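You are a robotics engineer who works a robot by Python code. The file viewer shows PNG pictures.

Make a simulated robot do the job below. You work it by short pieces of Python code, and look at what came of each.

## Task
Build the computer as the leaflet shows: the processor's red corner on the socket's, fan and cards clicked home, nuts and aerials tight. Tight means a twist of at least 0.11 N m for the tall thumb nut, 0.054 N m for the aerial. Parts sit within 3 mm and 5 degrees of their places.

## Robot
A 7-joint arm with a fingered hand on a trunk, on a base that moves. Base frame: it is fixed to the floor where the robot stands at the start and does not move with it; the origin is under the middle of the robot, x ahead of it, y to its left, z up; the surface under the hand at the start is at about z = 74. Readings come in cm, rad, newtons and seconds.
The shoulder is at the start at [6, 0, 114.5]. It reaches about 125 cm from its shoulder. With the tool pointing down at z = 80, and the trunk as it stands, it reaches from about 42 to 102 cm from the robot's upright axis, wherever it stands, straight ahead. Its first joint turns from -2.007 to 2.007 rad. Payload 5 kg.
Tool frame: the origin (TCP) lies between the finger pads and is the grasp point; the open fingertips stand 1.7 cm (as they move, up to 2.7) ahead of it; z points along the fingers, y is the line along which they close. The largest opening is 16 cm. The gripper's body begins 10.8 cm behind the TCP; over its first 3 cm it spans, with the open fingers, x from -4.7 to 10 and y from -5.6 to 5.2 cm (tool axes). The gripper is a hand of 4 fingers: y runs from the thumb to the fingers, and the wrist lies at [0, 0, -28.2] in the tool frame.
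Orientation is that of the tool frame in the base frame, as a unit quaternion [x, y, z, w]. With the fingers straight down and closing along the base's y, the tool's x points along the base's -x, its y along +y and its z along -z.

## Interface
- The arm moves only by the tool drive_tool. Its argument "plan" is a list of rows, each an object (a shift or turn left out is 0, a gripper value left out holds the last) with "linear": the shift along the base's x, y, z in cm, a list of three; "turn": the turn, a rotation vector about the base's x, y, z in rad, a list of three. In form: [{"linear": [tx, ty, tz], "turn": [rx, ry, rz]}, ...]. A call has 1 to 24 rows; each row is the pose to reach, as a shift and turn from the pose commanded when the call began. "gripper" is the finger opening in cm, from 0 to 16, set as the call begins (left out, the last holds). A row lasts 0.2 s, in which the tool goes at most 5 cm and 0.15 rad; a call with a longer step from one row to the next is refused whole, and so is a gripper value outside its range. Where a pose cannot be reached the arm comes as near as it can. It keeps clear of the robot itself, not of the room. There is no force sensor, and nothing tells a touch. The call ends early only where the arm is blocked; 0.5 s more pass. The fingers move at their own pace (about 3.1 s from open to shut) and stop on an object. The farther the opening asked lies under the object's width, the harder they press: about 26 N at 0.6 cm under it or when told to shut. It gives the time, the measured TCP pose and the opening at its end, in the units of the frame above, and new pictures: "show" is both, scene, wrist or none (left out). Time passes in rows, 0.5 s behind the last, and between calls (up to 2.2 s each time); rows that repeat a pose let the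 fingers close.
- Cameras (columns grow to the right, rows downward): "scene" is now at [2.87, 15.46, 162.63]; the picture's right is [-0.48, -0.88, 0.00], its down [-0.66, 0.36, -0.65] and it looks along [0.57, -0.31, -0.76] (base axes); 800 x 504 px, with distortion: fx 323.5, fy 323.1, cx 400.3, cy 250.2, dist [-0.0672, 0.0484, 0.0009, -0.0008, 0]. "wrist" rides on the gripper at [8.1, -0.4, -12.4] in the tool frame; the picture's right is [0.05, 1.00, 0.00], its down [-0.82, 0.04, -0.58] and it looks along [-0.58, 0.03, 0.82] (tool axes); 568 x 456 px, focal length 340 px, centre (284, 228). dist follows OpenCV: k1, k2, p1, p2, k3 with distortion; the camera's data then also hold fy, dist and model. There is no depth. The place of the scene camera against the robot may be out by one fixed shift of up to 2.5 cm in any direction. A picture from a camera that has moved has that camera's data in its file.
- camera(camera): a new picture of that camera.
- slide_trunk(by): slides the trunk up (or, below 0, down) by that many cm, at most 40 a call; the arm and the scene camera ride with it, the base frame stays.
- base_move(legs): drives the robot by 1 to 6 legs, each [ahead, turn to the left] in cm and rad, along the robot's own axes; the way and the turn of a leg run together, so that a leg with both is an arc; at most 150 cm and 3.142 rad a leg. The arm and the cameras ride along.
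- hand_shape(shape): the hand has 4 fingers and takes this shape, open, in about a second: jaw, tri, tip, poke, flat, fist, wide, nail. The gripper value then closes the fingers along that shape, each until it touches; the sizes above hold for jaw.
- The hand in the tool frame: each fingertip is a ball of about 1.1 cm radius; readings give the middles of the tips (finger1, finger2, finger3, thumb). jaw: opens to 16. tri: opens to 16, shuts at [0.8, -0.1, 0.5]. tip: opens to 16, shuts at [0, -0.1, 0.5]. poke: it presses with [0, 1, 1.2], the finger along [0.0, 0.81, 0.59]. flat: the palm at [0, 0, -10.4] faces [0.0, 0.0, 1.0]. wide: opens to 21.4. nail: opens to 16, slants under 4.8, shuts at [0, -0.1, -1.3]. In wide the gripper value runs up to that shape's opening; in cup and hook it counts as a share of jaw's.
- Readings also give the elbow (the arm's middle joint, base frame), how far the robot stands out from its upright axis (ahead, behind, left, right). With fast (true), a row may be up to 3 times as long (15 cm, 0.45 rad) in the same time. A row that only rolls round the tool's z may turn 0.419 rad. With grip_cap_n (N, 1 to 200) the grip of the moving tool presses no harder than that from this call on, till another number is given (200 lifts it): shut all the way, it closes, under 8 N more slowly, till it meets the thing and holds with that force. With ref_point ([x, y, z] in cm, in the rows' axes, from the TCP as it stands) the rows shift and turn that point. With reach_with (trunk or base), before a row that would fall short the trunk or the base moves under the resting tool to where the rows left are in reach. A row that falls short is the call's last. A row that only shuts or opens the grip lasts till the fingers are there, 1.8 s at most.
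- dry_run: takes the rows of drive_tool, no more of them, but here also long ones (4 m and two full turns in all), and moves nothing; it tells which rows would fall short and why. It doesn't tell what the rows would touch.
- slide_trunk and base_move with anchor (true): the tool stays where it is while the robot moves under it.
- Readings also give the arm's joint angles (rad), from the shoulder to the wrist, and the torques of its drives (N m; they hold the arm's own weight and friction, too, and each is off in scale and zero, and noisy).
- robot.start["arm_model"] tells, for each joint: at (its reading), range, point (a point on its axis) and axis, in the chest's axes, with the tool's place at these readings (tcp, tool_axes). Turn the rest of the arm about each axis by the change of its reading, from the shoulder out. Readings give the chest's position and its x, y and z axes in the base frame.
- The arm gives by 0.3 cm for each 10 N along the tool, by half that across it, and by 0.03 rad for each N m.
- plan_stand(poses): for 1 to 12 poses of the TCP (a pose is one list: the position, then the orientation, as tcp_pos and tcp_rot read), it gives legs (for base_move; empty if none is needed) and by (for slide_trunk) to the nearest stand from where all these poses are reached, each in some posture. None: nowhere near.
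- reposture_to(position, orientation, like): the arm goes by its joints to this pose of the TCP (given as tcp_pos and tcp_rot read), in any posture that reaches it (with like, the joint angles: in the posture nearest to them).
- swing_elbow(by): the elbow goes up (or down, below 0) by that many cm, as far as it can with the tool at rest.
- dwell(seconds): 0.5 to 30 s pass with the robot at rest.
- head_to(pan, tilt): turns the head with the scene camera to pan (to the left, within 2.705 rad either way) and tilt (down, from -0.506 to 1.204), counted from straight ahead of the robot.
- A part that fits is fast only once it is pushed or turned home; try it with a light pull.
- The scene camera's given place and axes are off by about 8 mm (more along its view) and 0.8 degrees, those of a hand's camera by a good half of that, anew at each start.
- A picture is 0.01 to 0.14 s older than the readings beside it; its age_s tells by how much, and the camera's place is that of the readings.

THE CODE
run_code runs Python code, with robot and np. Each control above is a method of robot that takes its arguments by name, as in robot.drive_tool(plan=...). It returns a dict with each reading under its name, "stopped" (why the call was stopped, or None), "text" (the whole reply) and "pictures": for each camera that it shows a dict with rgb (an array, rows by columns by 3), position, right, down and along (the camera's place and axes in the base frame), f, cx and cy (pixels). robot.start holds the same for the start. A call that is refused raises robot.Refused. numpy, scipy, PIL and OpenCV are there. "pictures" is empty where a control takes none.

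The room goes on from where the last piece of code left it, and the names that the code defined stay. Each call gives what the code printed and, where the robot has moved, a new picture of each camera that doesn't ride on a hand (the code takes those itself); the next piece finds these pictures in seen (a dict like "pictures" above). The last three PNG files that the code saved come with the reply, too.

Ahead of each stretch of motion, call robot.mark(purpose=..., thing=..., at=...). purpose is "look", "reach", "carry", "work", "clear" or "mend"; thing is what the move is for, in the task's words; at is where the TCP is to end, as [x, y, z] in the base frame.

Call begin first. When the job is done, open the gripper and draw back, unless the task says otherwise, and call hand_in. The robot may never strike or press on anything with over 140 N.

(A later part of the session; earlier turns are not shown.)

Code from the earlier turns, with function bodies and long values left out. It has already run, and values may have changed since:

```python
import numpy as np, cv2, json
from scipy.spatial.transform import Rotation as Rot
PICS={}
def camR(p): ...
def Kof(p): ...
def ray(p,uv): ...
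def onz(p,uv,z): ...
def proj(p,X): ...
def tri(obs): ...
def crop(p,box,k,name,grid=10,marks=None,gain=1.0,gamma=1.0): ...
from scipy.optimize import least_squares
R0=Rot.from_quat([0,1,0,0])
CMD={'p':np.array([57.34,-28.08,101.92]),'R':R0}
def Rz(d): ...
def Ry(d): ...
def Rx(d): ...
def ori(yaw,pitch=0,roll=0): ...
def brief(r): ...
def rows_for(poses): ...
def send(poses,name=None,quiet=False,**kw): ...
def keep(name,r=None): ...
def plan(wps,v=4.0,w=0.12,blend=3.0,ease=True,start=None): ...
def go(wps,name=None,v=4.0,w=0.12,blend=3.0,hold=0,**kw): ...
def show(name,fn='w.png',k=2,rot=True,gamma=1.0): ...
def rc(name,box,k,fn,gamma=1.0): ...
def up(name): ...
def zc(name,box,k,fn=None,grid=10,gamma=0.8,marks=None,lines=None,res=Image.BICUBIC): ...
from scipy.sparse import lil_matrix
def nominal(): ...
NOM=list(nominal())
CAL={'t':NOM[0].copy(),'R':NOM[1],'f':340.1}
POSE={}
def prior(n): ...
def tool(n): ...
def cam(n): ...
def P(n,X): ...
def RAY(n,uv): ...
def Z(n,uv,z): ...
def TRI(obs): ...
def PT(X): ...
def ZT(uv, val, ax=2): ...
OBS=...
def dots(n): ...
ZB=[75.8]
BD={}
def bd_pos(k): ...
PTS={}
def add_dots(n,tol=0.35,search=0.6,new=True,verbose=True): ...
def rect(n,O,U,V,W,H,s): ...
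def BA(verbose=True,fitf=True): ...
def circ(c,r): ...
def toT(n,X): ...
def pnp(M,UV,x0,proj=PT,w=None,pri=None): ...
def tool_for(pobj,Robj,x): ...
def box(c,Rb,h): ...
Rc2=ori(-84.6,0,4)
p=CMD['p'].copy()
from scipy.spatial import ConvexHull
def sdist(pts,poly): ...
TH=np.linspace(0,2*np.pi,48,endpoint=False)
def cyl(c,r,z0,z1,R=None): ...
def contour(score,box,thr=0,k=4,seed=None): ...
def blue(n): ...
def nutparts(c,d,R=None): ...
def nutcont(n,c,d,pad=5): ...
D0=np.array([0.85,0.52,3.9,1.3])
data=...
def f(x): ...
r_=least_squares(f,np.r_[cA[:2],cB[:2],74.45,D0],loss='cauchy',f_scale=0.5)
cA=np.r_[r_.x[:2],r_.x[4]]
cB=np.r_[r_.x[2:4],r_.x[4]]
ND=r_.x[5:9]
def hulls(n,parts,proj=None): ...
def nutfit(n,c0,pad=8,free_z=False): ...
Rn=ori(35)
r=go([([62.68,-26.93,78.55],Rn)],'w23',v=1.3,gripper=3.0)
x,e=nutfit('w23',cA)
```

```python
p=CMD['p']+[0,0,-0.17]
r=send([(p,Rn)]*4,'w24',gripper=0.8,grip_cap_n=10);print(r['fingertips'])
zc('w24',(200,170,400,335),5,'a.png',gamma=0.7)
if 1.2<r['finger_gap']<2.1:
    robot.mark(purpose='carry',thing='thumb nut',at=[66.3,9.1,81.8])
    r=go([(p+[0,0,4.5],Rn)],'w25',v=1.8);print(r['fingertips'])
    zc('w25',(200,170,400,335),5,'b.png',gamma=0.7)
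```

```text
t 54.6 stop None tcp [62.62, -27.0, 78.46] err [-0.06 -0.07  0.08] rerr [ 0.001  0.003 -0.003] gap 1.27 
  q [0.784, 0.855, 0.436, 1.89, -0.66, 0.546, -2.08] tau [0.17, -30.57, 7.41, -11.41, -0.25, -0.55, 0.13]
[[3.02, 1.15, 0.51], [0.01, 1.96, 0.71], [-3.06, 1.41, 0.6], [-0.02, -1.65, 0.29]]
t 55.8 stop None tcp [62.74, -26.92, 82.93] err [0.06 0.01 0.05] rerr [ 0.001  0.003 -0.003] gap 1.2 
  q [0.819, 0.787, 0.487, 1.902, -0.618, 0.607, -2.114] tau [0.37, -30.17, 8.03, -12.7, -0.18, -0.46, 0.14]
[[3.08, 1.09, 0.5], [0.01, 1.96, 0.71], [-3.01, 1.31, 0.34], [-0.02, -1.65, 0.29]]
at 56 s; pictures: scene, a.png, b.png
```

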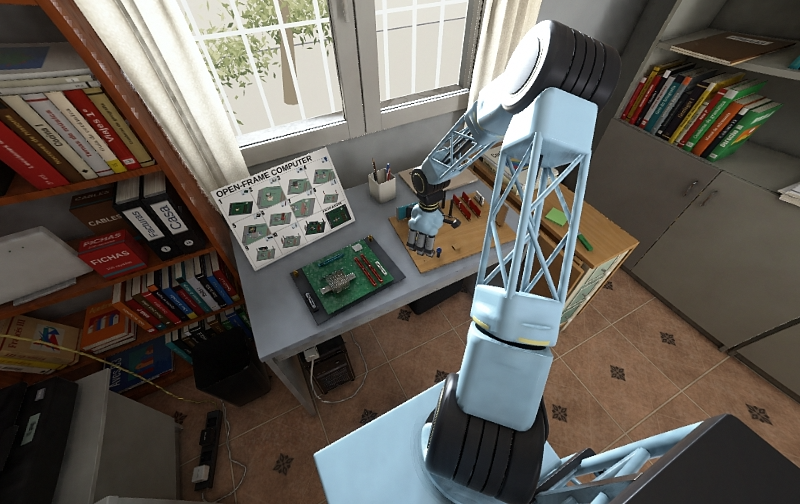

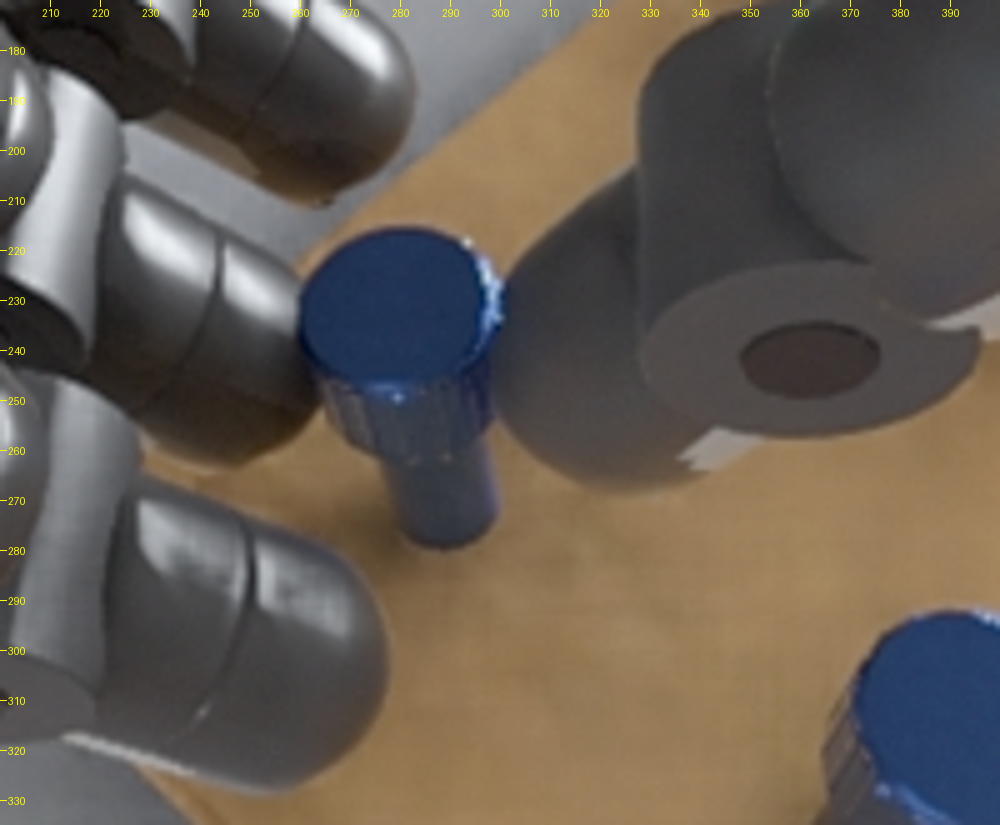

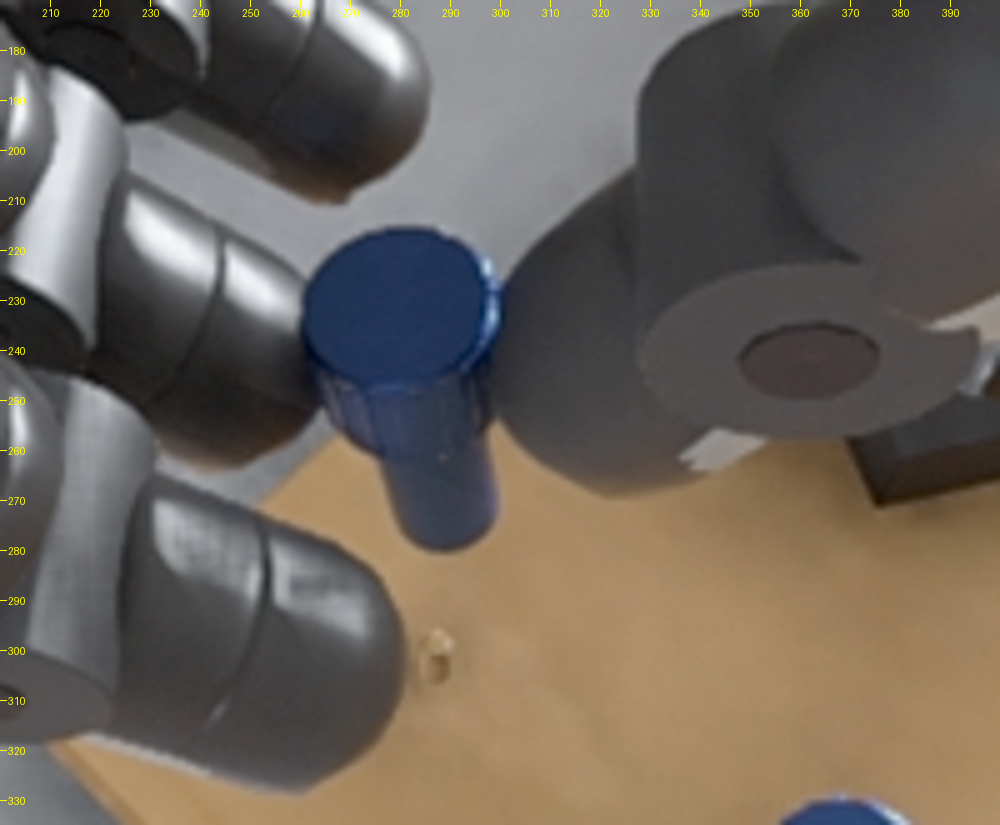

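```python
def edge_snap(n,uv,nrm,rad=2.5,img=None):
    a=(up(n).astype(np.float32)/255)**0.7 if img is None else img
    ts=np.arange(-rad-1,rad+1.01,0.25);tan=np.c_[-nrm[:,1],nrm[:,0]];prof=0
    for s in (-0.7,0,0.7):
        q=(uv[:,None]+nrm[:,None]*ts[None,:,None]+tan[:,None]*s-0.5).astype(np.float32)
        prof=prof+cv2.remap(np.ascontiguousarray(a),q[...,0],q[...,1],cv2.INTER_LINEAR)/3
    g=np.linalg.norm(prof[:,8:]-prof[:,:-8],axis=2) if prof.ndim==3 else np.abs(prof[:,8:]-prof[:,:-8])
    tt=ts[4:-4];g2=g*np.exp(-(tt/rad)**2*0.4);j=g2.argmax(1);off=np.zeros(len(uv))
    for i in range(len(uv)):
        w=np.clip(g[i]-0.7*g[i,j[i]],0,None)*(np.abs(tt-tt[j[i]])<=1.01);off[i]=(w*tt).sum()/max(w.sum(),1e-9)
    return uv+nrm*off[:,None],g[np.arange(len(uv)),j]
def edgefit(n,model,x0,proj=PT,pri=None,rads=(3,2,1.5),gmin=0.03,verbose=True):
    # model(x)-> (points Nx3, tangents Nx3)
    x=np.array(x0,float);x0=x.copy()
    for rad in rads:
        X,T=model(x);uv=proj(X);t=proj(X+0.01*T)-uv;t/=np.linalg.norm(t,axis=1,keepdims=True);nr=np.c_[t[:,1],-t[:,0]]
        q,g=edge_snap(n,uv,nr,rad);ok=g>gmin
        def f(x):
            e=((proj(model(x)[0])-q)*nr).sum(1)[ok]
            return e if pri is None else np.r_[e,(x-x0)/np.array(pri)*0.5]
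        r=least_squares(f,x,loss='cauchy',f_scale=0.5);x=r.x
    if verbose: print('fit',x,'med',np.median(np.abs(r.fun)).round(2),'n',ok.sum(),'sd',np.sqrt(np.diag(np.linalg.pinv(r.jac.T@r.jac)))*0.6)
    edgefit.q=q[ok];return x
def arc(r,z,a0,a1,n):
    t=np.radians(np.linspace(a0,a1,n));return np.c_[r*np.cos(t),r*np.sin(t),np.full(n,z)],np.c_[-np.sin(t),np.cos(t),np.zeros(n)]
def seg(p,q,n):
    p=np.array(p,float);q=np.array(q,float);s=(np.arange(n)+.5)/n;return p+s[:,None]*(q-p),np.tile((q-p)/np.linalg.norm(q-p),(n,1))
def cat(L): return np.vstack([l[0] for l in L]),np.vstack([l[1] for l in L])
def rigid(M):
    def m(x):
        R=Rot.from_rotvec(np.radians(np.r_[x[3:],0][:3]));return R.apply(M[0])+x[:3],R.apply(M[1])
    return m
# nut in tool axes: origin at the top's centre, z toward its foot
NUTM=cat([arc(0.9,0.04,90,270,20),arc(0.55,3.78,-80,80,14),seg((0,.55,2.4),(0,.55,3.7),6),seg((0,-.55,2.4),(0,-.55,3.7),6),arc(0.9,0.04,50,90,4)])
xn=edgefit('w25',rigid(NUTM),[0,0.4,0.1,7,0],pri=[1,1,0.15,10,10])
zc('w25',(245,200,325,295),10,'a.png',gamma=0.6,marks=edgefit.q,lines=[PT(rigid(NUTM)(xn)[0][:20]),PT(rigid(NUTM)(xn)[0][20:34])])
```

```text
fit [-0.05   0.45   0.017  7.703  0.921] med 0.18 n 50 sd [0.136 0.018 0.165 0.362 1.01 ]
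at 56 s; pictures: a.png
```

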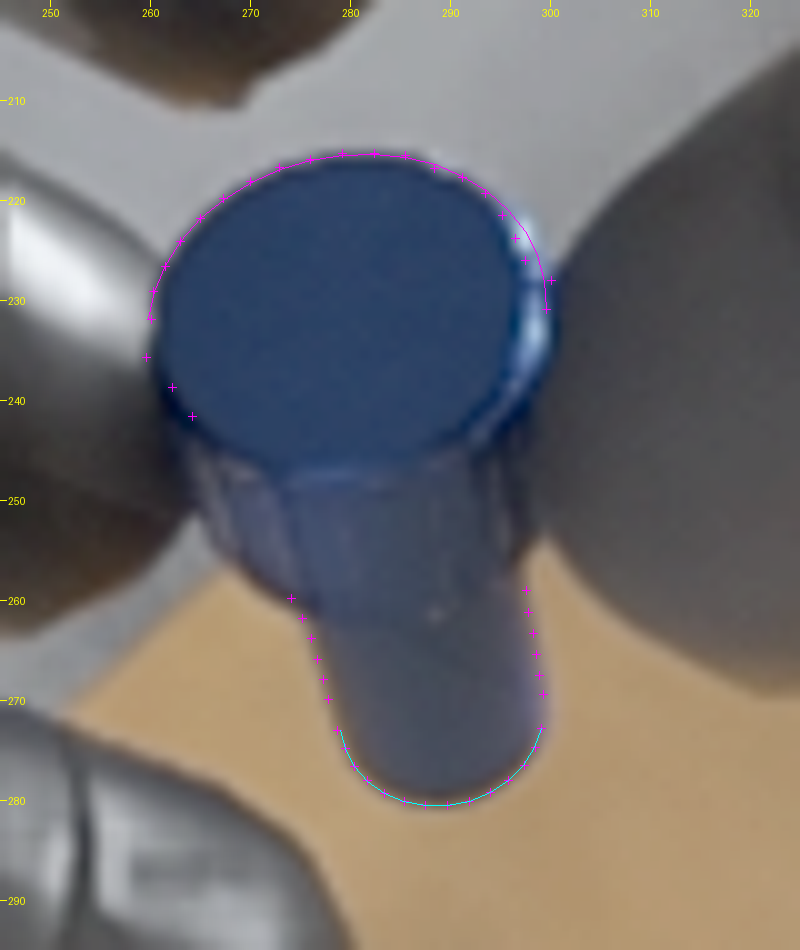

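```python
def nut_tool(foot,yaw,xn,L=3.78):
    Rin=Rot.from_rotvec(np.radians([xn[3],xn[4],0]));f=xn[:3]+Rin.apply([0,0,L])
    R=ori(yaw)*Rin.inv();return np.array(foot)-R.apply(f),R
SL=np.r_[(PTS['studLs'][:2]+PTS['studLt'][:2])/2,PTS['studLt'][2]];SR=np.r_[PTS['studRs'][:2],PTS['studLt'][2]];print(SL,SR)
xn=np.array([-0.05,0.45,0.05,7.7,0.6])
pt,Rt=nut_tool(SL+[0,0,1.0],80,xn)
print(robot.dry_run(plan=rows_for([(pt,Rt)]))['text'])
r=go([([63.5,-20,86.5],ori(42)),([66,6,86],Rt),(pt,Rt)],'w26',v=3.2,blend=2.5)
add_dots('w26');BA()
xn2=edgefit('w26',rigid(NUTM),xn,pri=[1,1,0.1,10,10])
show('w26',gamma=0.75)
zc('w26',(235,200,335,330),8,'a.png',gamma=0.6,marks=np.vstack([edgefit.q,P('w26',[SL])]))
```

```text
[66.304  9.123 77.993] [67.246 -1.246 77.993]
every row is in reach
fingertips at the last pose, as now bent (base frame): [[65.1, 6.2, 82.4], [64.7, 9.4, 82.4], [65.9, 12.2, 82.6], [68.3, 8.7, 82.3]]
t 59.1 stop None tcp [66.69, 8.95, 82.71] err [-0.05 -0.04 -0.05] rerr [-0.001  0.002 -0.003] gap 1.09 
  q [0.396, 0.901, 0.703, 1.841, -0.693, 0.81, -2.285] tau [0.69, -30.36, 11.91, -11.41, -0.18, -0.4, 0.12]
w26 dots 26 matched 19 off [0.173 0.109]
mount [  8.355  -0.22  -12.744] d [ 0.21   0.11  -0.251] sd [0.024 0.024 0.121] rot [-0.015  0.    -0.009] sd [0.001 0.001 0.001] f 340.12 zb 75.996 0.126 med px 0.11 n 607
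pose corr rms [0.041 0.041 0.027 0.001 0.001 0.001]
bad [('studRt', 'w1', np.float64(1.8))]
fit [-0.211  0.3    0.026  4.414  2.064] med 0.16 n 50 sd [0.095 0.018 0.115 0.356 0.791]
at 59 s; pictures: scene, w.png, a.png
```

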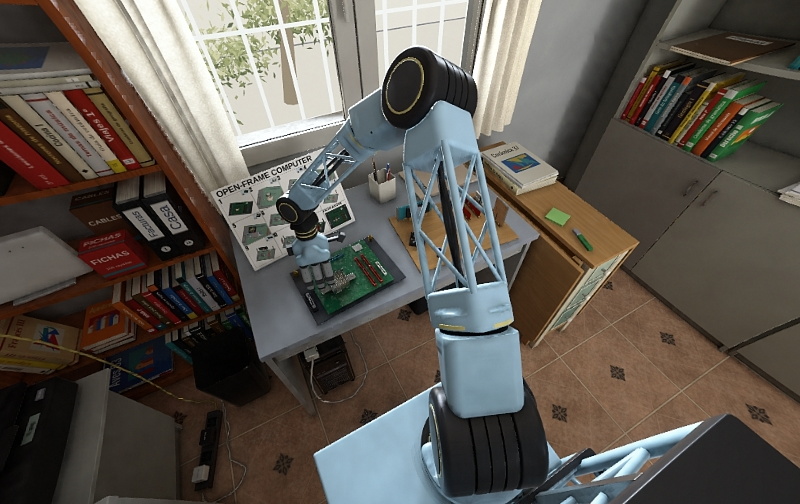

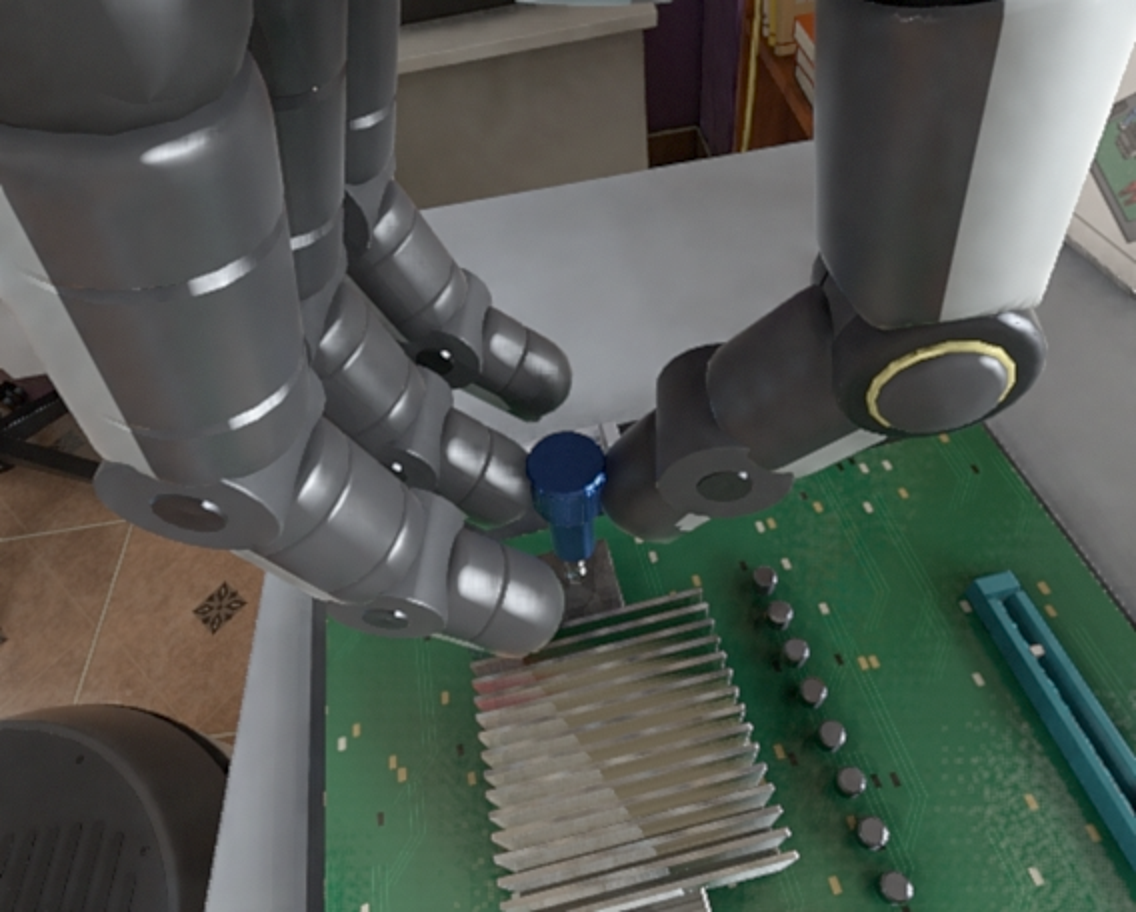

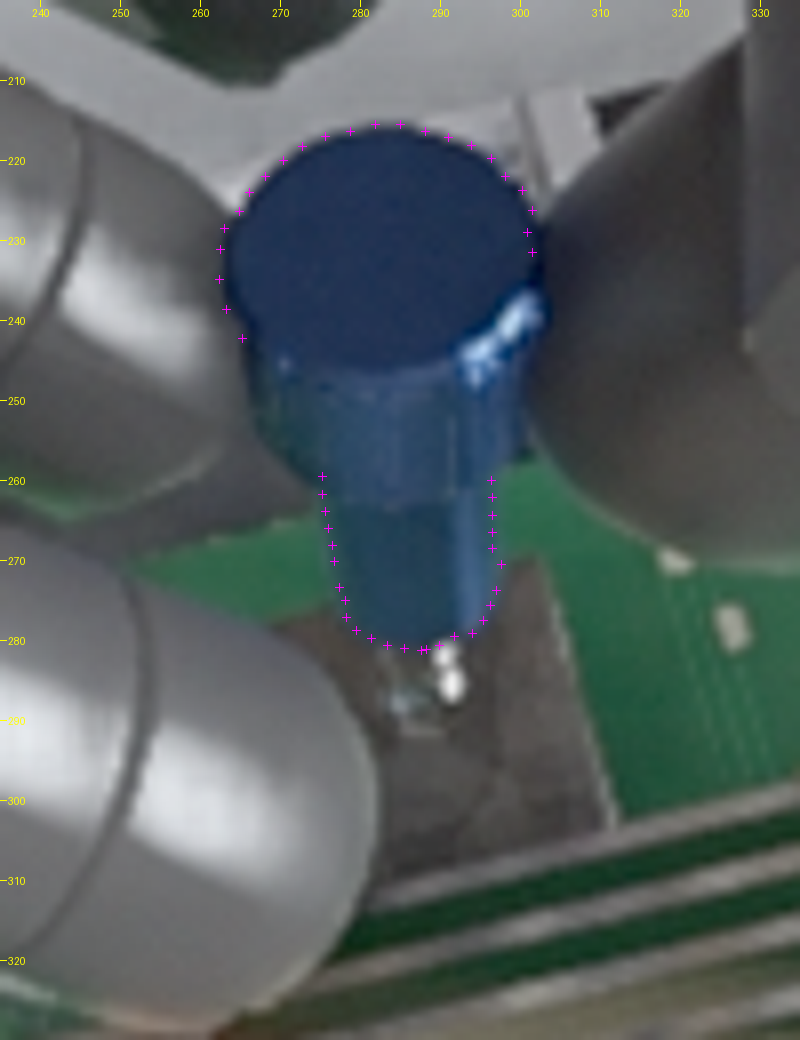

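```python
import inspect
_old_nominal=nominal
def nominal():
    t,R=_old_nominal();return t,R
MZ=-12.62
def BA(verbose=True):
    NOM[:]=nominal()
    obs={k:o for k,o in OBS.items() if len(o)>1};bd={k:o for k,o in BD.items() if len(o)>1}
    names=sorted({n for o in list(obs.values())+list(bd.values()) for n in o});ni={n:i for i,n in enumerate(names)}
    pr=[prior(n) for n in names];pt=np.array([p[0] for p in pr]);pR=Rot.concatenate([p[1] for p in pr])
    ks=list(obs)+list(bd);X0=np.array([TRI(obs[k])[0] for k in obs]+[bd_pos(k) for k in bd]);nb=len(obs)
    I=[];J=[];UV=[];Wt=[]
    for j,k in enumerate(ks):
        for n,uv in (obs.get(k) or bd[k]).items(): I.append(ni[n]);J.append(j);UV.append(uv);Wt.append(1/0.25 if j>=nb else 1/0.45)
    I=np.array(I);J=np.array(J);UV=np.array(UV);Wt=np.array(Wt);N=len(names)
    def un(x):
        d=x[8:8+6*N].reshape(N,6);return NOM[0]+x[:3],NOM[1]*Rot.from_rotvec(x[3:6]),340.1+x[6],x[7],pt+d[:,:3],Rot.from_rotvec(d[:,3:])*pR,x[8+6*N:].reshape(-1,3),d
    def rp(x):
        t,R,f,zb,T,RR,X,d=un(x);o=T+RR.apply(t);M=(RR*R).as_matrix()
        c=np.einsum('ni,nij->nj',X[J]-o[I],M[I]);return c[:,:2]/c[:,2:]*f+[284,228]-UV
    def fun(x):
        t,R,f,zb,T,RR,X,d=un(x);e=rp(x)*Wt[:,None];s=np.linalg.norm(e,axis=1,keepdims=True)+1e-9
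        e=e*np.sqrt(4*np.log1p(s*s/4))/s
        return np.r_[e.ravel(),x[:2]/0.3,(t[2]-MZ)/0.01,x[3:6]/0.007,x[6]/0.3,(d/[.04,.04,.04,.0017,.0017,.0017]).ravel(),(X[nb:,2]-zb)/0.005]
    x0=np.r_[CAL['t']-NOM[0],(NOM[1].inv()*CAL['R']).as_rotvec(),CAL['f']-340.1,ZB[0],np.zeros(6*N),X0.ravel()]
    for n in names:
        if n in POSE: x0[8+6*ni[n]:14+6*ni[n]]=np.r_[POSE[n][0]-pt[ni[n]],(POSE[n][1]*pR[ni[n]].inv()).as_rotvec()]
    m=len(I);S=lil_matrix((2*m+7+6*N+len(bd),len(x0)),dtype=int)
    for q in range(m):
        S[2*q:2*q+2,:7]=1;S[2*q:2*q+2,8+6*I[q]:14+6*I[q]]=1;S[2*q:2*q+2,8+6*N+3*J[q]:11+6*N+3*J[q]]=1
    for q in range(7): S[2*m+q,q]=1
    for q in range(6*N): S[2*m+7+q,8+q]=1
    for q in range(len(bd)): S[2*m+7+6*N+q,7]=1;S[2*m+7+6*N+q,8+6*N+3*(nb+q)+2]=1
    from scipy.optimize._numdiff import approx_derivative,group_columns
    S=S.tocsr();G=group_columns(S);x=x0;lam=1e-9;c=(fun(x)**2).sum()
    for it in range(30):
        Jm=approx_derivative(fun,x,method='2-point',abs_step=1e-6,sparsity=(S,G));H=(Jm.T@Jm).toarray();g=Jm.T@fun(x)
        while lam<1e3:
            dx=-np.linalg.solve(H+lam*np.diag(np.diag(H)),g);c2=(fun(x+dx)**2).sum()
            if c2<c: break
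            lam*=10
        if c2>=c: break
        x=x+dx;done=c-c2<0.01;c=c2;lam=max(lam/10,1e-10)
        if done: break
    t,R,f,zb,T,RR,X,d=un(x);CAL.update(t=t,R=R,f=f);ZB[0]=zb
    for n in names: POSE[n]=(T[ni[n]],RR[ni[n]])
    for j,k in enumerate(ks): PTS[k]=X[j]
    e=np.linalg.norm(rp(x),axis=1)
    if verbose:
        print('mount',t,'rot',np.round(x[3:6],4),'f',round(f,2),'zb',round(zb,3),'med px',np.median(e).round(2),'n',m,'pose rms',np.round(np.sqrt((d**2).mean(0)),3))
        bad=[(ks[J[q]],names[I[q]],float(round(e[q],1))) for q in range(m) if e[q]>1.8 and J[q]<nb]
        if bad: print('bad',bad[:15])
BA()
SL=np.r_[(PTS['studLs'][:2]+PTS['studLt'][:2])/2,PTS['studLt'][2]];SR=np.r_[PTS['studRs'][:2],PTS['studLt'][2]];print(SL,SR,PTS['studLs'])
def nutworld(n,x,L=3.78):
    t,R=tool(n);Rin=Rot.from_rotvec(np.radians([x[3],x[4],0]));return t+R.apply(x[:3]),t+R.apply(x[:3]+Rin.apply([0,0,L]))
x23=edgefit('w23',rigid(NUTM),[-0.07,0,0.25,0,0],pri=[1,1,0.2,10,10]);print(nutworld('w23',x23))
xn2=edgefit('w26',rigid(NUTM),[-0.1,0.35,0.05,4.4,1.5],pri=[1,1,0.08,10,10]);print(nutworld('w26',xn2));print(tool('w26')[0],CMD['p'])
```

```text
mount [  8.356  -0.228 -12.621] rot [-0.015  0.    -0.009] f 340.09 zb 75.87 med px 0.11 n 607 pose rms [0.042 0.041 0.027 0.001 0.001 0.001]
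[66.256  9.084 78.052] [67.213 -1.283 78.052] [66.258  9.089 76.72 ]
fit [-0.142  0.006  0.235  0.386  1.14 ] med 0.14 n 50 sd [0.123 0.019 0.158 0.351 0.878]
(array([ 62.892, -26.855,  78.349]), array([ 62.835, -26.912,  74.57 ]))
fit [-0.131  0.281  0.053  4.239  1.499] med 0.16 n 50 sd [0.074 0.015 0.088 0.327 0.659]
(array([66.612,  9.179, 82.654]), array([66.374,  9.161, 78.881]))
[66.87   8.999 82.667] [66.741  8.995 82.762]
at 59 s; pictures: none, as the robot has not moved
```

```python
xn=np.array([-0.09,0.28,0.05,4.1,0.7])
pt,Rt=nut_tool(SL+[-0.08,0,0.25],80,xn);print(pt)
r=send([((CMD['p']+pt)/2,Rot.concatenate([CMD['R'],Rt]).mean()),(pt,Rt),(pt+[0,0,-0.2],Rt),(pt+[0,0,-0.4],Rt),(pt+[0,0,-0.6],Rt)],'w27')
add_dots('w27');BA(False)
xn2=edgefit('w27',rigid(NUTM),xn,pri=[1,1,0.1,10,10]);print(nutworld('w27',xn2),SL);print(tool('w27')[0],CMD['p'],r['fingertips'])
zc('w27',(235,200,335,330),8,'a.png',gamma=0.6,marks=P('w27',[SL,SL-[0,0,0.85]]))
```

```text
[66.439  8.945 82.11 ]
t 60.5 stop None tcp [66.5, 9.06, 81.56] err [0.06 0.11 0.05] rerr [ 0.001  0.    -0.004] gap 1.09 
  q [0.375, 0.878, 0.665, 1.897, -0.752, 0.709, -2.224] tau [-0.13, -29.53, 10.79, -11.3, -0.18, -0.52, 0.23]
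w27 dots 24 matched 21 off [-0.075 -0.059]
fit [ 0.181  0.251 -0.326  4.059 -0.524] med 0.17 n 50 sd [0.104 0.015 0.131 0.304 0.788]
(array([66.3  ,  8.899, 81.915]), array([66.311,  8.986, 78.136])) [66.256  9.084 78.052]
[66.556  9.041 81.574] [66.439  8.945 81.51 ] [[3.08, 1.09, 0.5], [-0.05, 1.91, 0.56], [-3.01, 1.31, 0.34], [-0.02, -1.65, 0.42]]
at 60 s; pictures: scene, a.png
```

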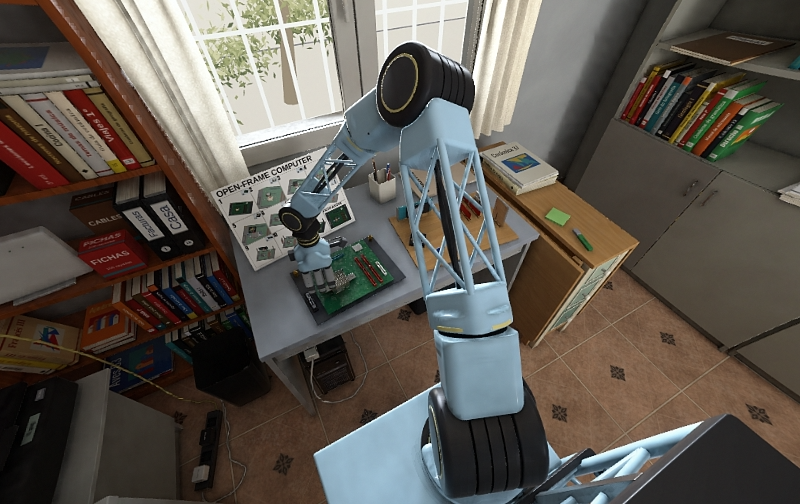

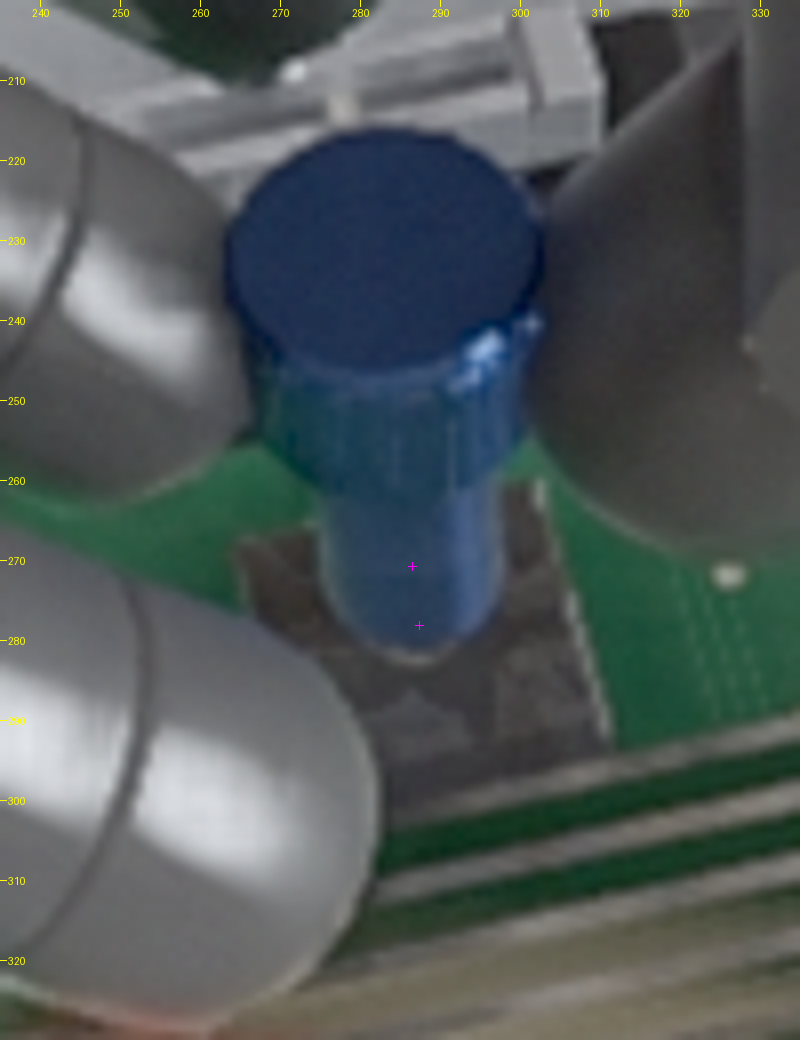

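```python
robot.mark(purpose='work',thing='thumb nut',at=[66.3,9.1,81.3])
p=CMD['p']+[-0.03,0,0]
r=send([(p+[0,0,-0.15],Rt),(p+[0,0,-0.3],Rt)],'w28')
add_dots('w28');BA(False)
xn2=edgefit('w28',rigid(NUTM),xn,pri=[0.05,1,1,10,10]);print(nutworld('w28',xn2),SL);print(tool('w28')[0],CMD['p'],r['fingertips'])
zc('w28',(235,200,335,330),8,'a.png',gamma=0.6,marks=P('w28',[SL,SL-[0,0,0.85]]))
```

```text
t 61.1 stop None tcp [66.42, 9.02, 81.48] err [0.01 0.07 0.27] rerr [ 0.001  0.    -0.004] gap 1.1 
  q [0.372, 0.881, 0.661, 1.897, -0.756, 0.705, -2.222] tau [-0.03, -28.97, 10.64, -11.17, -0.3, -0.63, 0.23]
w28 dots 21 matched 19 off [ 0.004 -0.041]
fit [ 0.255  0.257 -0.45   4.33  -0.09 ] med 0.25 n 50 sd [0.127 0.022 0.165 0.473 0.856]
(array([66.268,  8.83 , 81.784]), array([66.293,  8.886, 78.004])) [66.256  9.084 78.052]
[66.535  9.048 81.32 ] [66.409  8.945 81.21 ] [[3.08, 1.09, 0.5], [-0.04, 1.93, 0.75], [-3.01, 1.31, 0.34], [-0.02, -1.65, 0.42]]
at 61 s; pictures: scene, a.png
```

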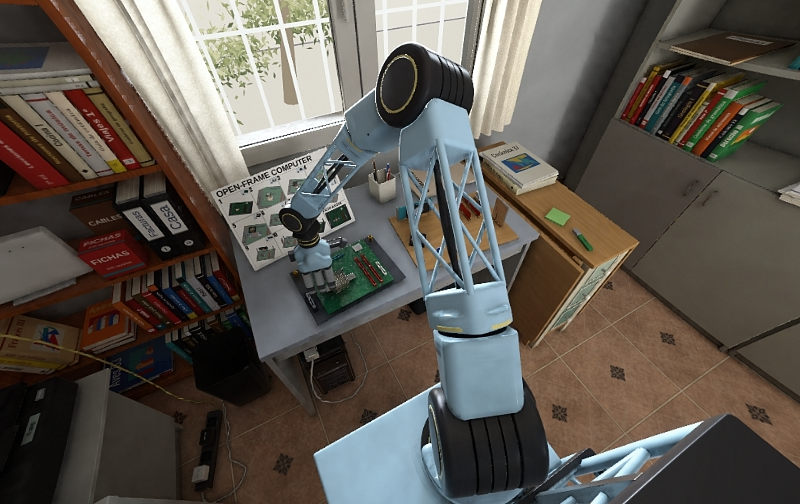

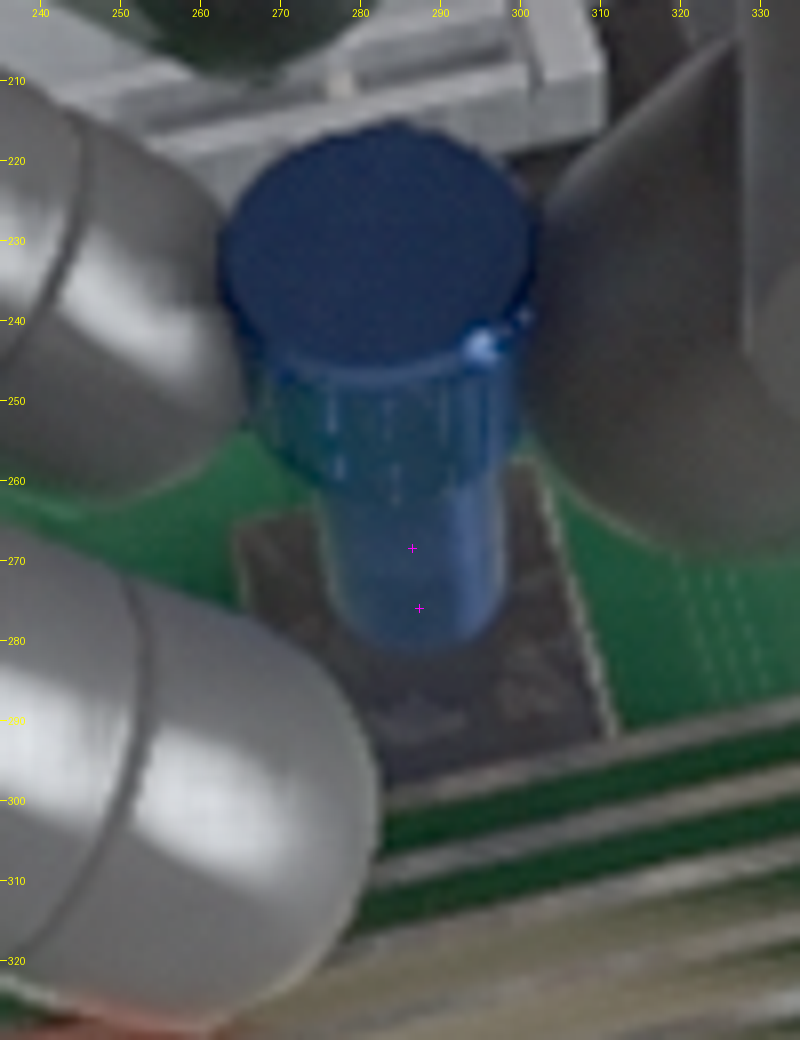

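```python
p0=CMD['p'].copy();Ra=ori(80);pc=np.array([SL[0]-0.08,SL[1]-0.05,81.5])
poses=[(p0,Rt),(p0,Rt)]+plan([(pc,ori(88)),(pc,ori(105))],w=0.13)
r=send(poses,'w29',gripper=2.8)
add_dots('w29');BA(False)
def nutz(n,S,z0):
    # nut upright on the stud: fit only its height (and a little shift)
    t,R=tool(n);Rw=R0 if False else (ori(np.degrees(np.arctan2(-R.as_matrix()[1,0],-R.as_matrix()[0,0]))))
    def m(x): return Rw.apply(NUTM[0])+np.array([S[0]+x[1],S[1]+x[2],x[0]+3.78]),Rw.apply(NUTM[1])
    return edgefit(n,m,[z0,0,0],proj=lambda X:P(n,X),pri=[2,0.01,0.01],rads=(5,3,2))
nutz('w29',SL,77.5);print(tool('w29')[0],CMD['p'],r['fingertips'])
zc('w29',(205,190,375,330),7,'a.png',gamma=0.6,marks=np.vstack([edgefit.q,P('w29',[SL,SL-[0,0,0.85]])]))
```

```text
t 64.0 stop None tcp [65.93, 9.01, 81.6] err [-0.25 -0.02  0.1 ] rerr [-0.003  0.002 -0.006] gap 2.87 
  q [0.393, 0.869, 0.702, 1.955, -0.915, 0.675, -2.498] tau [1.11, -29.24, 9.93, -16.25, -1.36, -1.63, -0.24]
w29 dots 26 matched 21 off [0.043 0.026]
fit [77.863  0.065 -0.109] med 0.38 n 50 sd [0.083 0.015 0.046]
[66.024  9.086 81.598] [66.176  9.034 81.5  ] [[3.06, 3.2, 0.77], [0.0, 2.48, 0.69], [-2.95, 2.49, 0.6], [0.04, -2.73, 0.35]]
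at 64 s; pictures: scene, a.png
```

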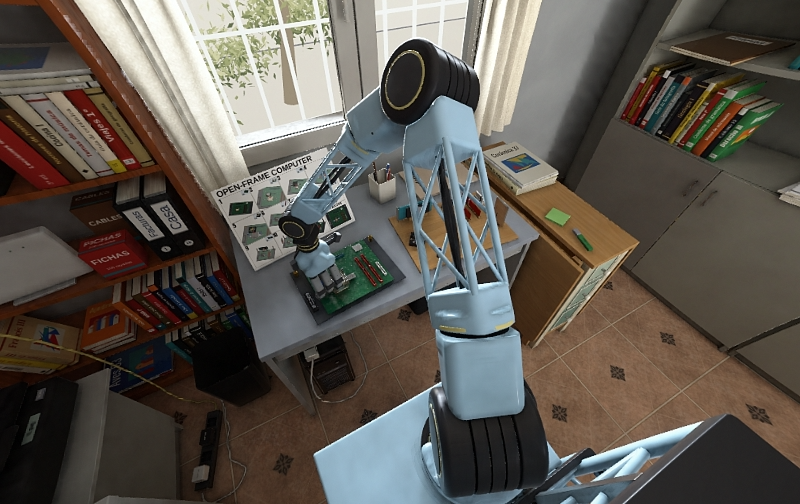

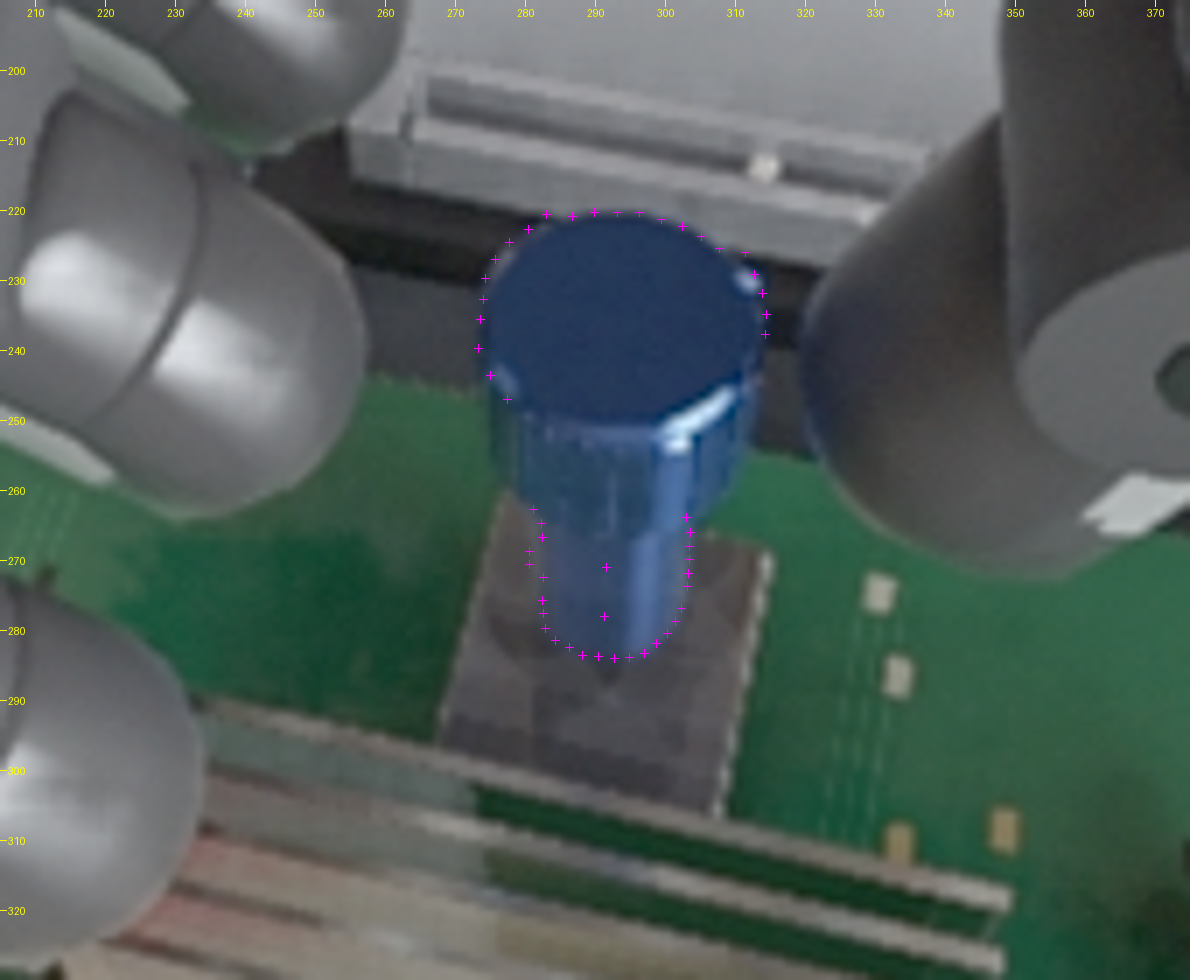

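```python
def zon(n,uv,S):
    o,v=RAY(n,uv);s=((S[:2]-o[:2])@v[:2])/(v[:2]@v[:2]);return (o+s*v)
print(zon('w29',(293.7,235.6),SL),zon('w29',(292.3,275),SL))
def roll(p,y0,y1,step=16.5,Rin=None):
    T=abs(y1-y0)/step;ramp=min(1.5,T);n=max(1,int(np.ceil(T+ramp)));out=[]
    for i in range(1,n+1):
        t=i/n*(T+ramp);s=t*t/(2*ramp) if t<ramp else (T-(T+ramp-t)**2/(2*ramp) if t>T else t-ramp/2)
        out.append((np.array(p),ori(y0+(y1-y0)*s/T)))
    return out
pc=np.array([SL[0]-0.05,SL[1]-0.03,81.85])
r=send([(pc,ori(102))]+[(pc,ori(100))]*2,'w30',gripper=0.8,grip_cap_n=10);print(r['fingertips'])
pc=pc-[0,0,0.15]
r=send([(pc,ori(100))]+roll(pc,100,-80),'w31');print(r['fingertips'])
add_dots('w31');BA(False);print(tool('w31')[0],CMD['p'])
zc('w30',(205,190,375,330),5,'a.png',gamma=0.6,marks=P('w30',[SL,SL-[0,0,0.85]]))
zc('w31',(205,190,375,330),7,'b.png',gamma=0.6,marks=P('w31',[SL,SL-[0,0,0.85]]))
```

```text
[66.274  9.088 81.503] [66.3    9.095 77.587]
t 65.1 stop None tcp [66.29, 9.0, 81.84] err [ 0.08 -0.05 -0.01] rerr [-0.007  0.001 -0.   ] gap 1.94 
  q [0.38, 0.859, 0.686, 1.951, -0.895, 0.67, -2.429] tau [-0.28, -28.85, 11.41, -12.22, -0.36, -0.8, 0.04]
[[2.92, 2.99, 0.77], [-0.07, 1.82, 0.6], [-3.03, 1.37, 0.53], [0.05, -1.9, 0.3]]
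t 68.3 stop None tcp [66.2, 9.15, 81.64] err [-0.01  0.1  -0.06] rerr [ 0.004 -0.001 -0.006] gap 1.54 
  q [-0.164, 0.721, -0.023, 1.955, 0.042, 0.466, -0.059] tau [0.71, -30.15, -1.76, -14.92, -0.32, -1.57, 0.17]
[[3.04, 2.19, 0.51], [-0.06, 1.78, 0.65], [-2.97, 1.14, 0.4], [0.02, -1.81, 0.35]]
w31 dots 11 matched 11 off [ 0.028 -0.167]
[66.213  9.064 81.719] [66.206  9.054 81.7  ]
at 68 s; pictures: scene, a.png, b.png
```

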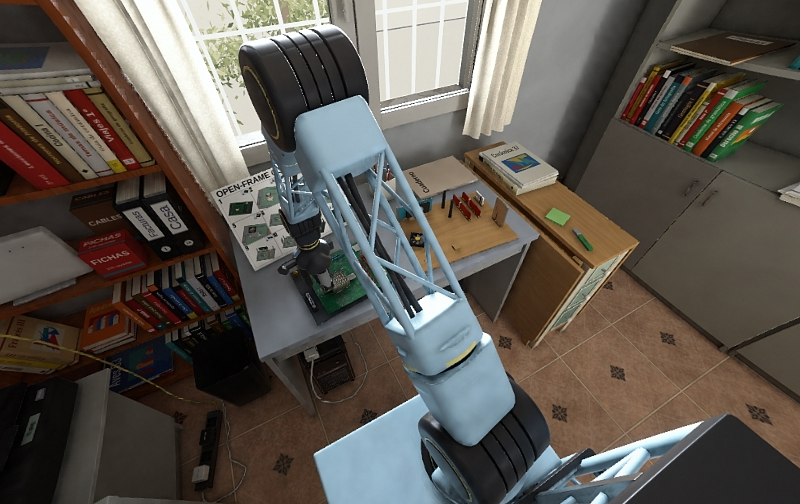

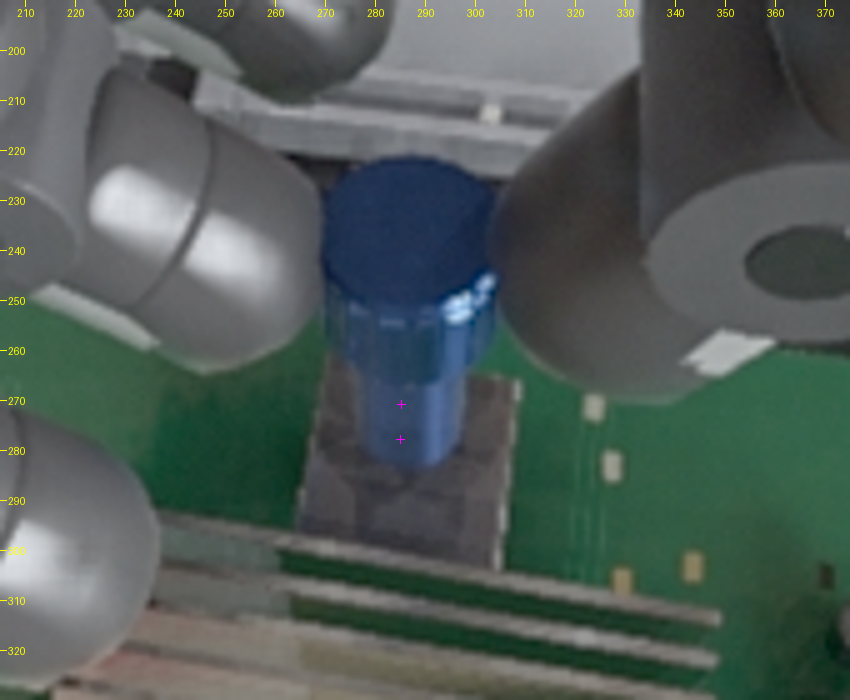

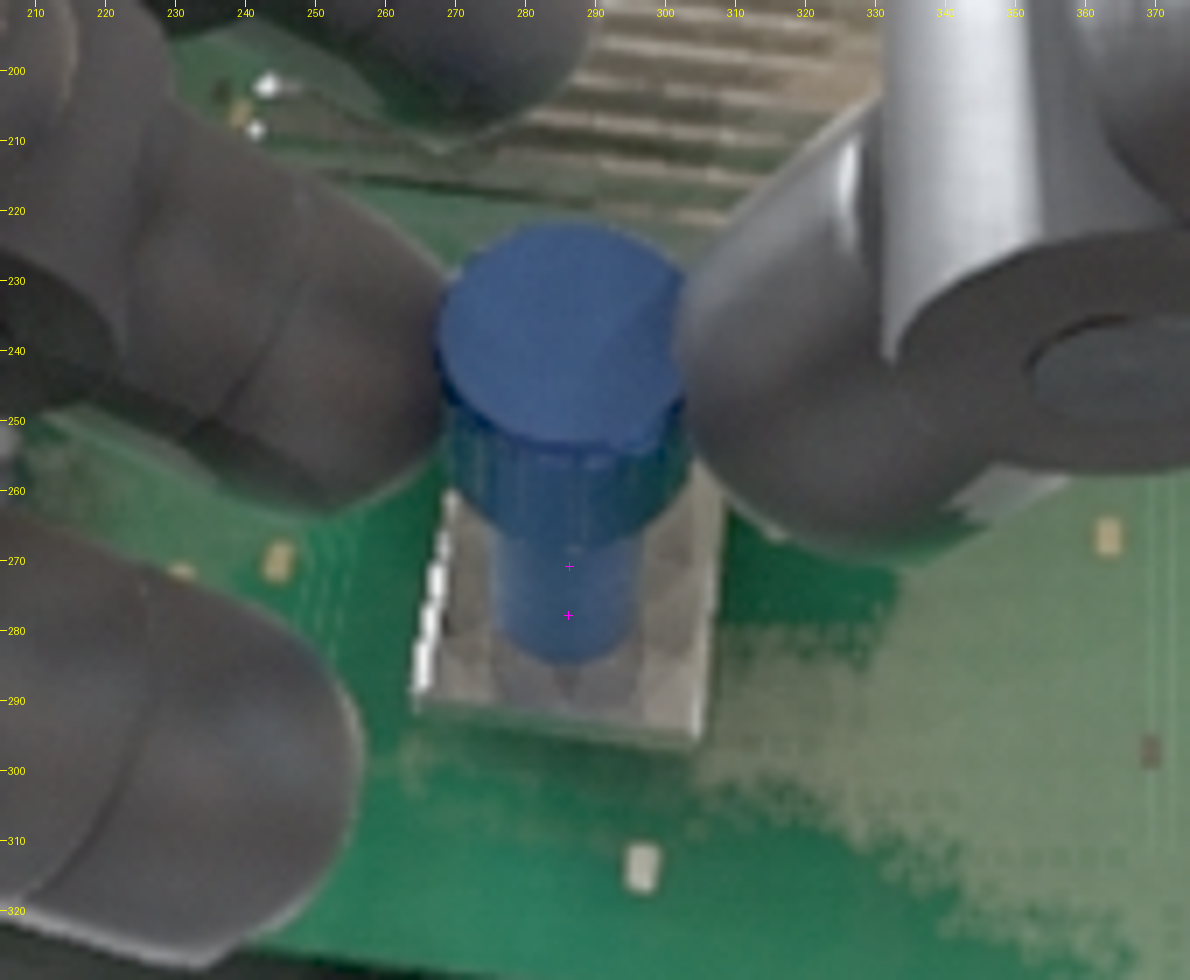

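```python
add_dots('w30');BA(False)
print(zon('w30',(287,237),SL),zon('w30',(286.5,274.3),SL))
print(zon('w31',(286,237.3),SL),zon('w31',(285.7,276),SL))
def nutz(n,S,z0,M=None,L=3.78):
    M=NUTM if M is None else M
    t,R=tool(n);Rw=ori(np.degrees(np.arctan2(-R.as_matrix()[1,0],-R.as_matrix()[0,0])))
    def m(x): return Rw.apply(M[0]+[0,x[1],0])+np.array([S[0],S[1],x[0]+L]),Rw.apply(M[1])
    return edgefit(n,m,[z0,0],proj=lambda X:P(n,X),rads=(5,3,2))
for n in ['w27','w28','w29','w30','w31']: nutz(n,SL,77.55)
show('w31',gamma=0.7)
```

```text
w30 dots 21 matched 19 off [-0.044 -0.009]
[66.262  9.085 81.441] [66.277  9.088 77.649]
[66.312  9.095 81.385] [66.292  9.091 77.445]
fit [77.938 -0.039] med 0.36 n 50 sd [0.016 0.01 ]
fit [77.672 -0.006] med 0.58 n 50 sd [0.019 0.012]
fit [77.663 -0.053] med 0.45 n 50 sd [0.023 0.011]
fit [77.681 -0.061] med 0.43 n 48 sd [0.023 0.011]
fit [77.518  0.003] med 0.45 n 49 sd [0.025 0.01 ]
at 68 s; pictures: w.png
```

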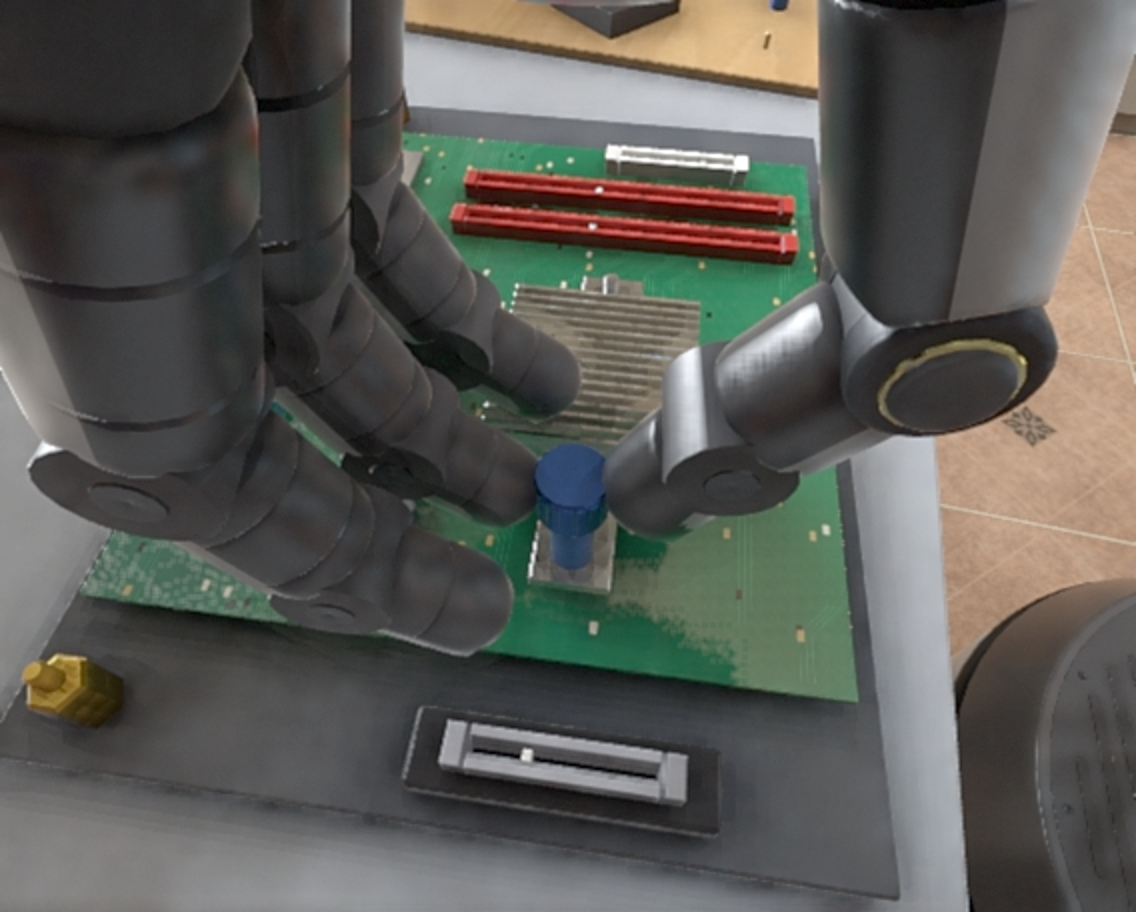

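```python
r=send(roll(pc,-80,-255),'w32');print(r['fingertips'])
add_dots('w32');BA(False);print(tool('w32')[0],CMD['p']);nutz('w32',SL,77.4)
zc('w32',(205,190,375,330),7,'b.png',gamma=0.6,marks=P('w32',[SL,SL-[0,0,0.85]]))
```

```text
t 71.2 stop None tcp [66.38, 9.06, 81.77] err [0.17 0.01 0.07] rerr [ 0.     0.    -0.002] gap 1.37 
  q [-0.705, 0.876, -0.719, 1.951, 0.93, 0.684, 2.272] tau [0.45, -28.53, -11.34, -10.0, -0.21, -0.19, 0.15]
[[3.04, 2.19, 0.51], [-0.06, 1.78, 0.65], [-3.11, 0.91, 0.45], [-0.02, -1.83, 0.29]]
w32 dots 27 matched 21 off [0.032 0.032]
[66.378  9.161 81.769] [66.206  9.054 81.7  ]
fit [77.589 -0.057] med 0.47 n 48 sd [0.023 0.012]
at 71 s; pictures: scene, b.png
```

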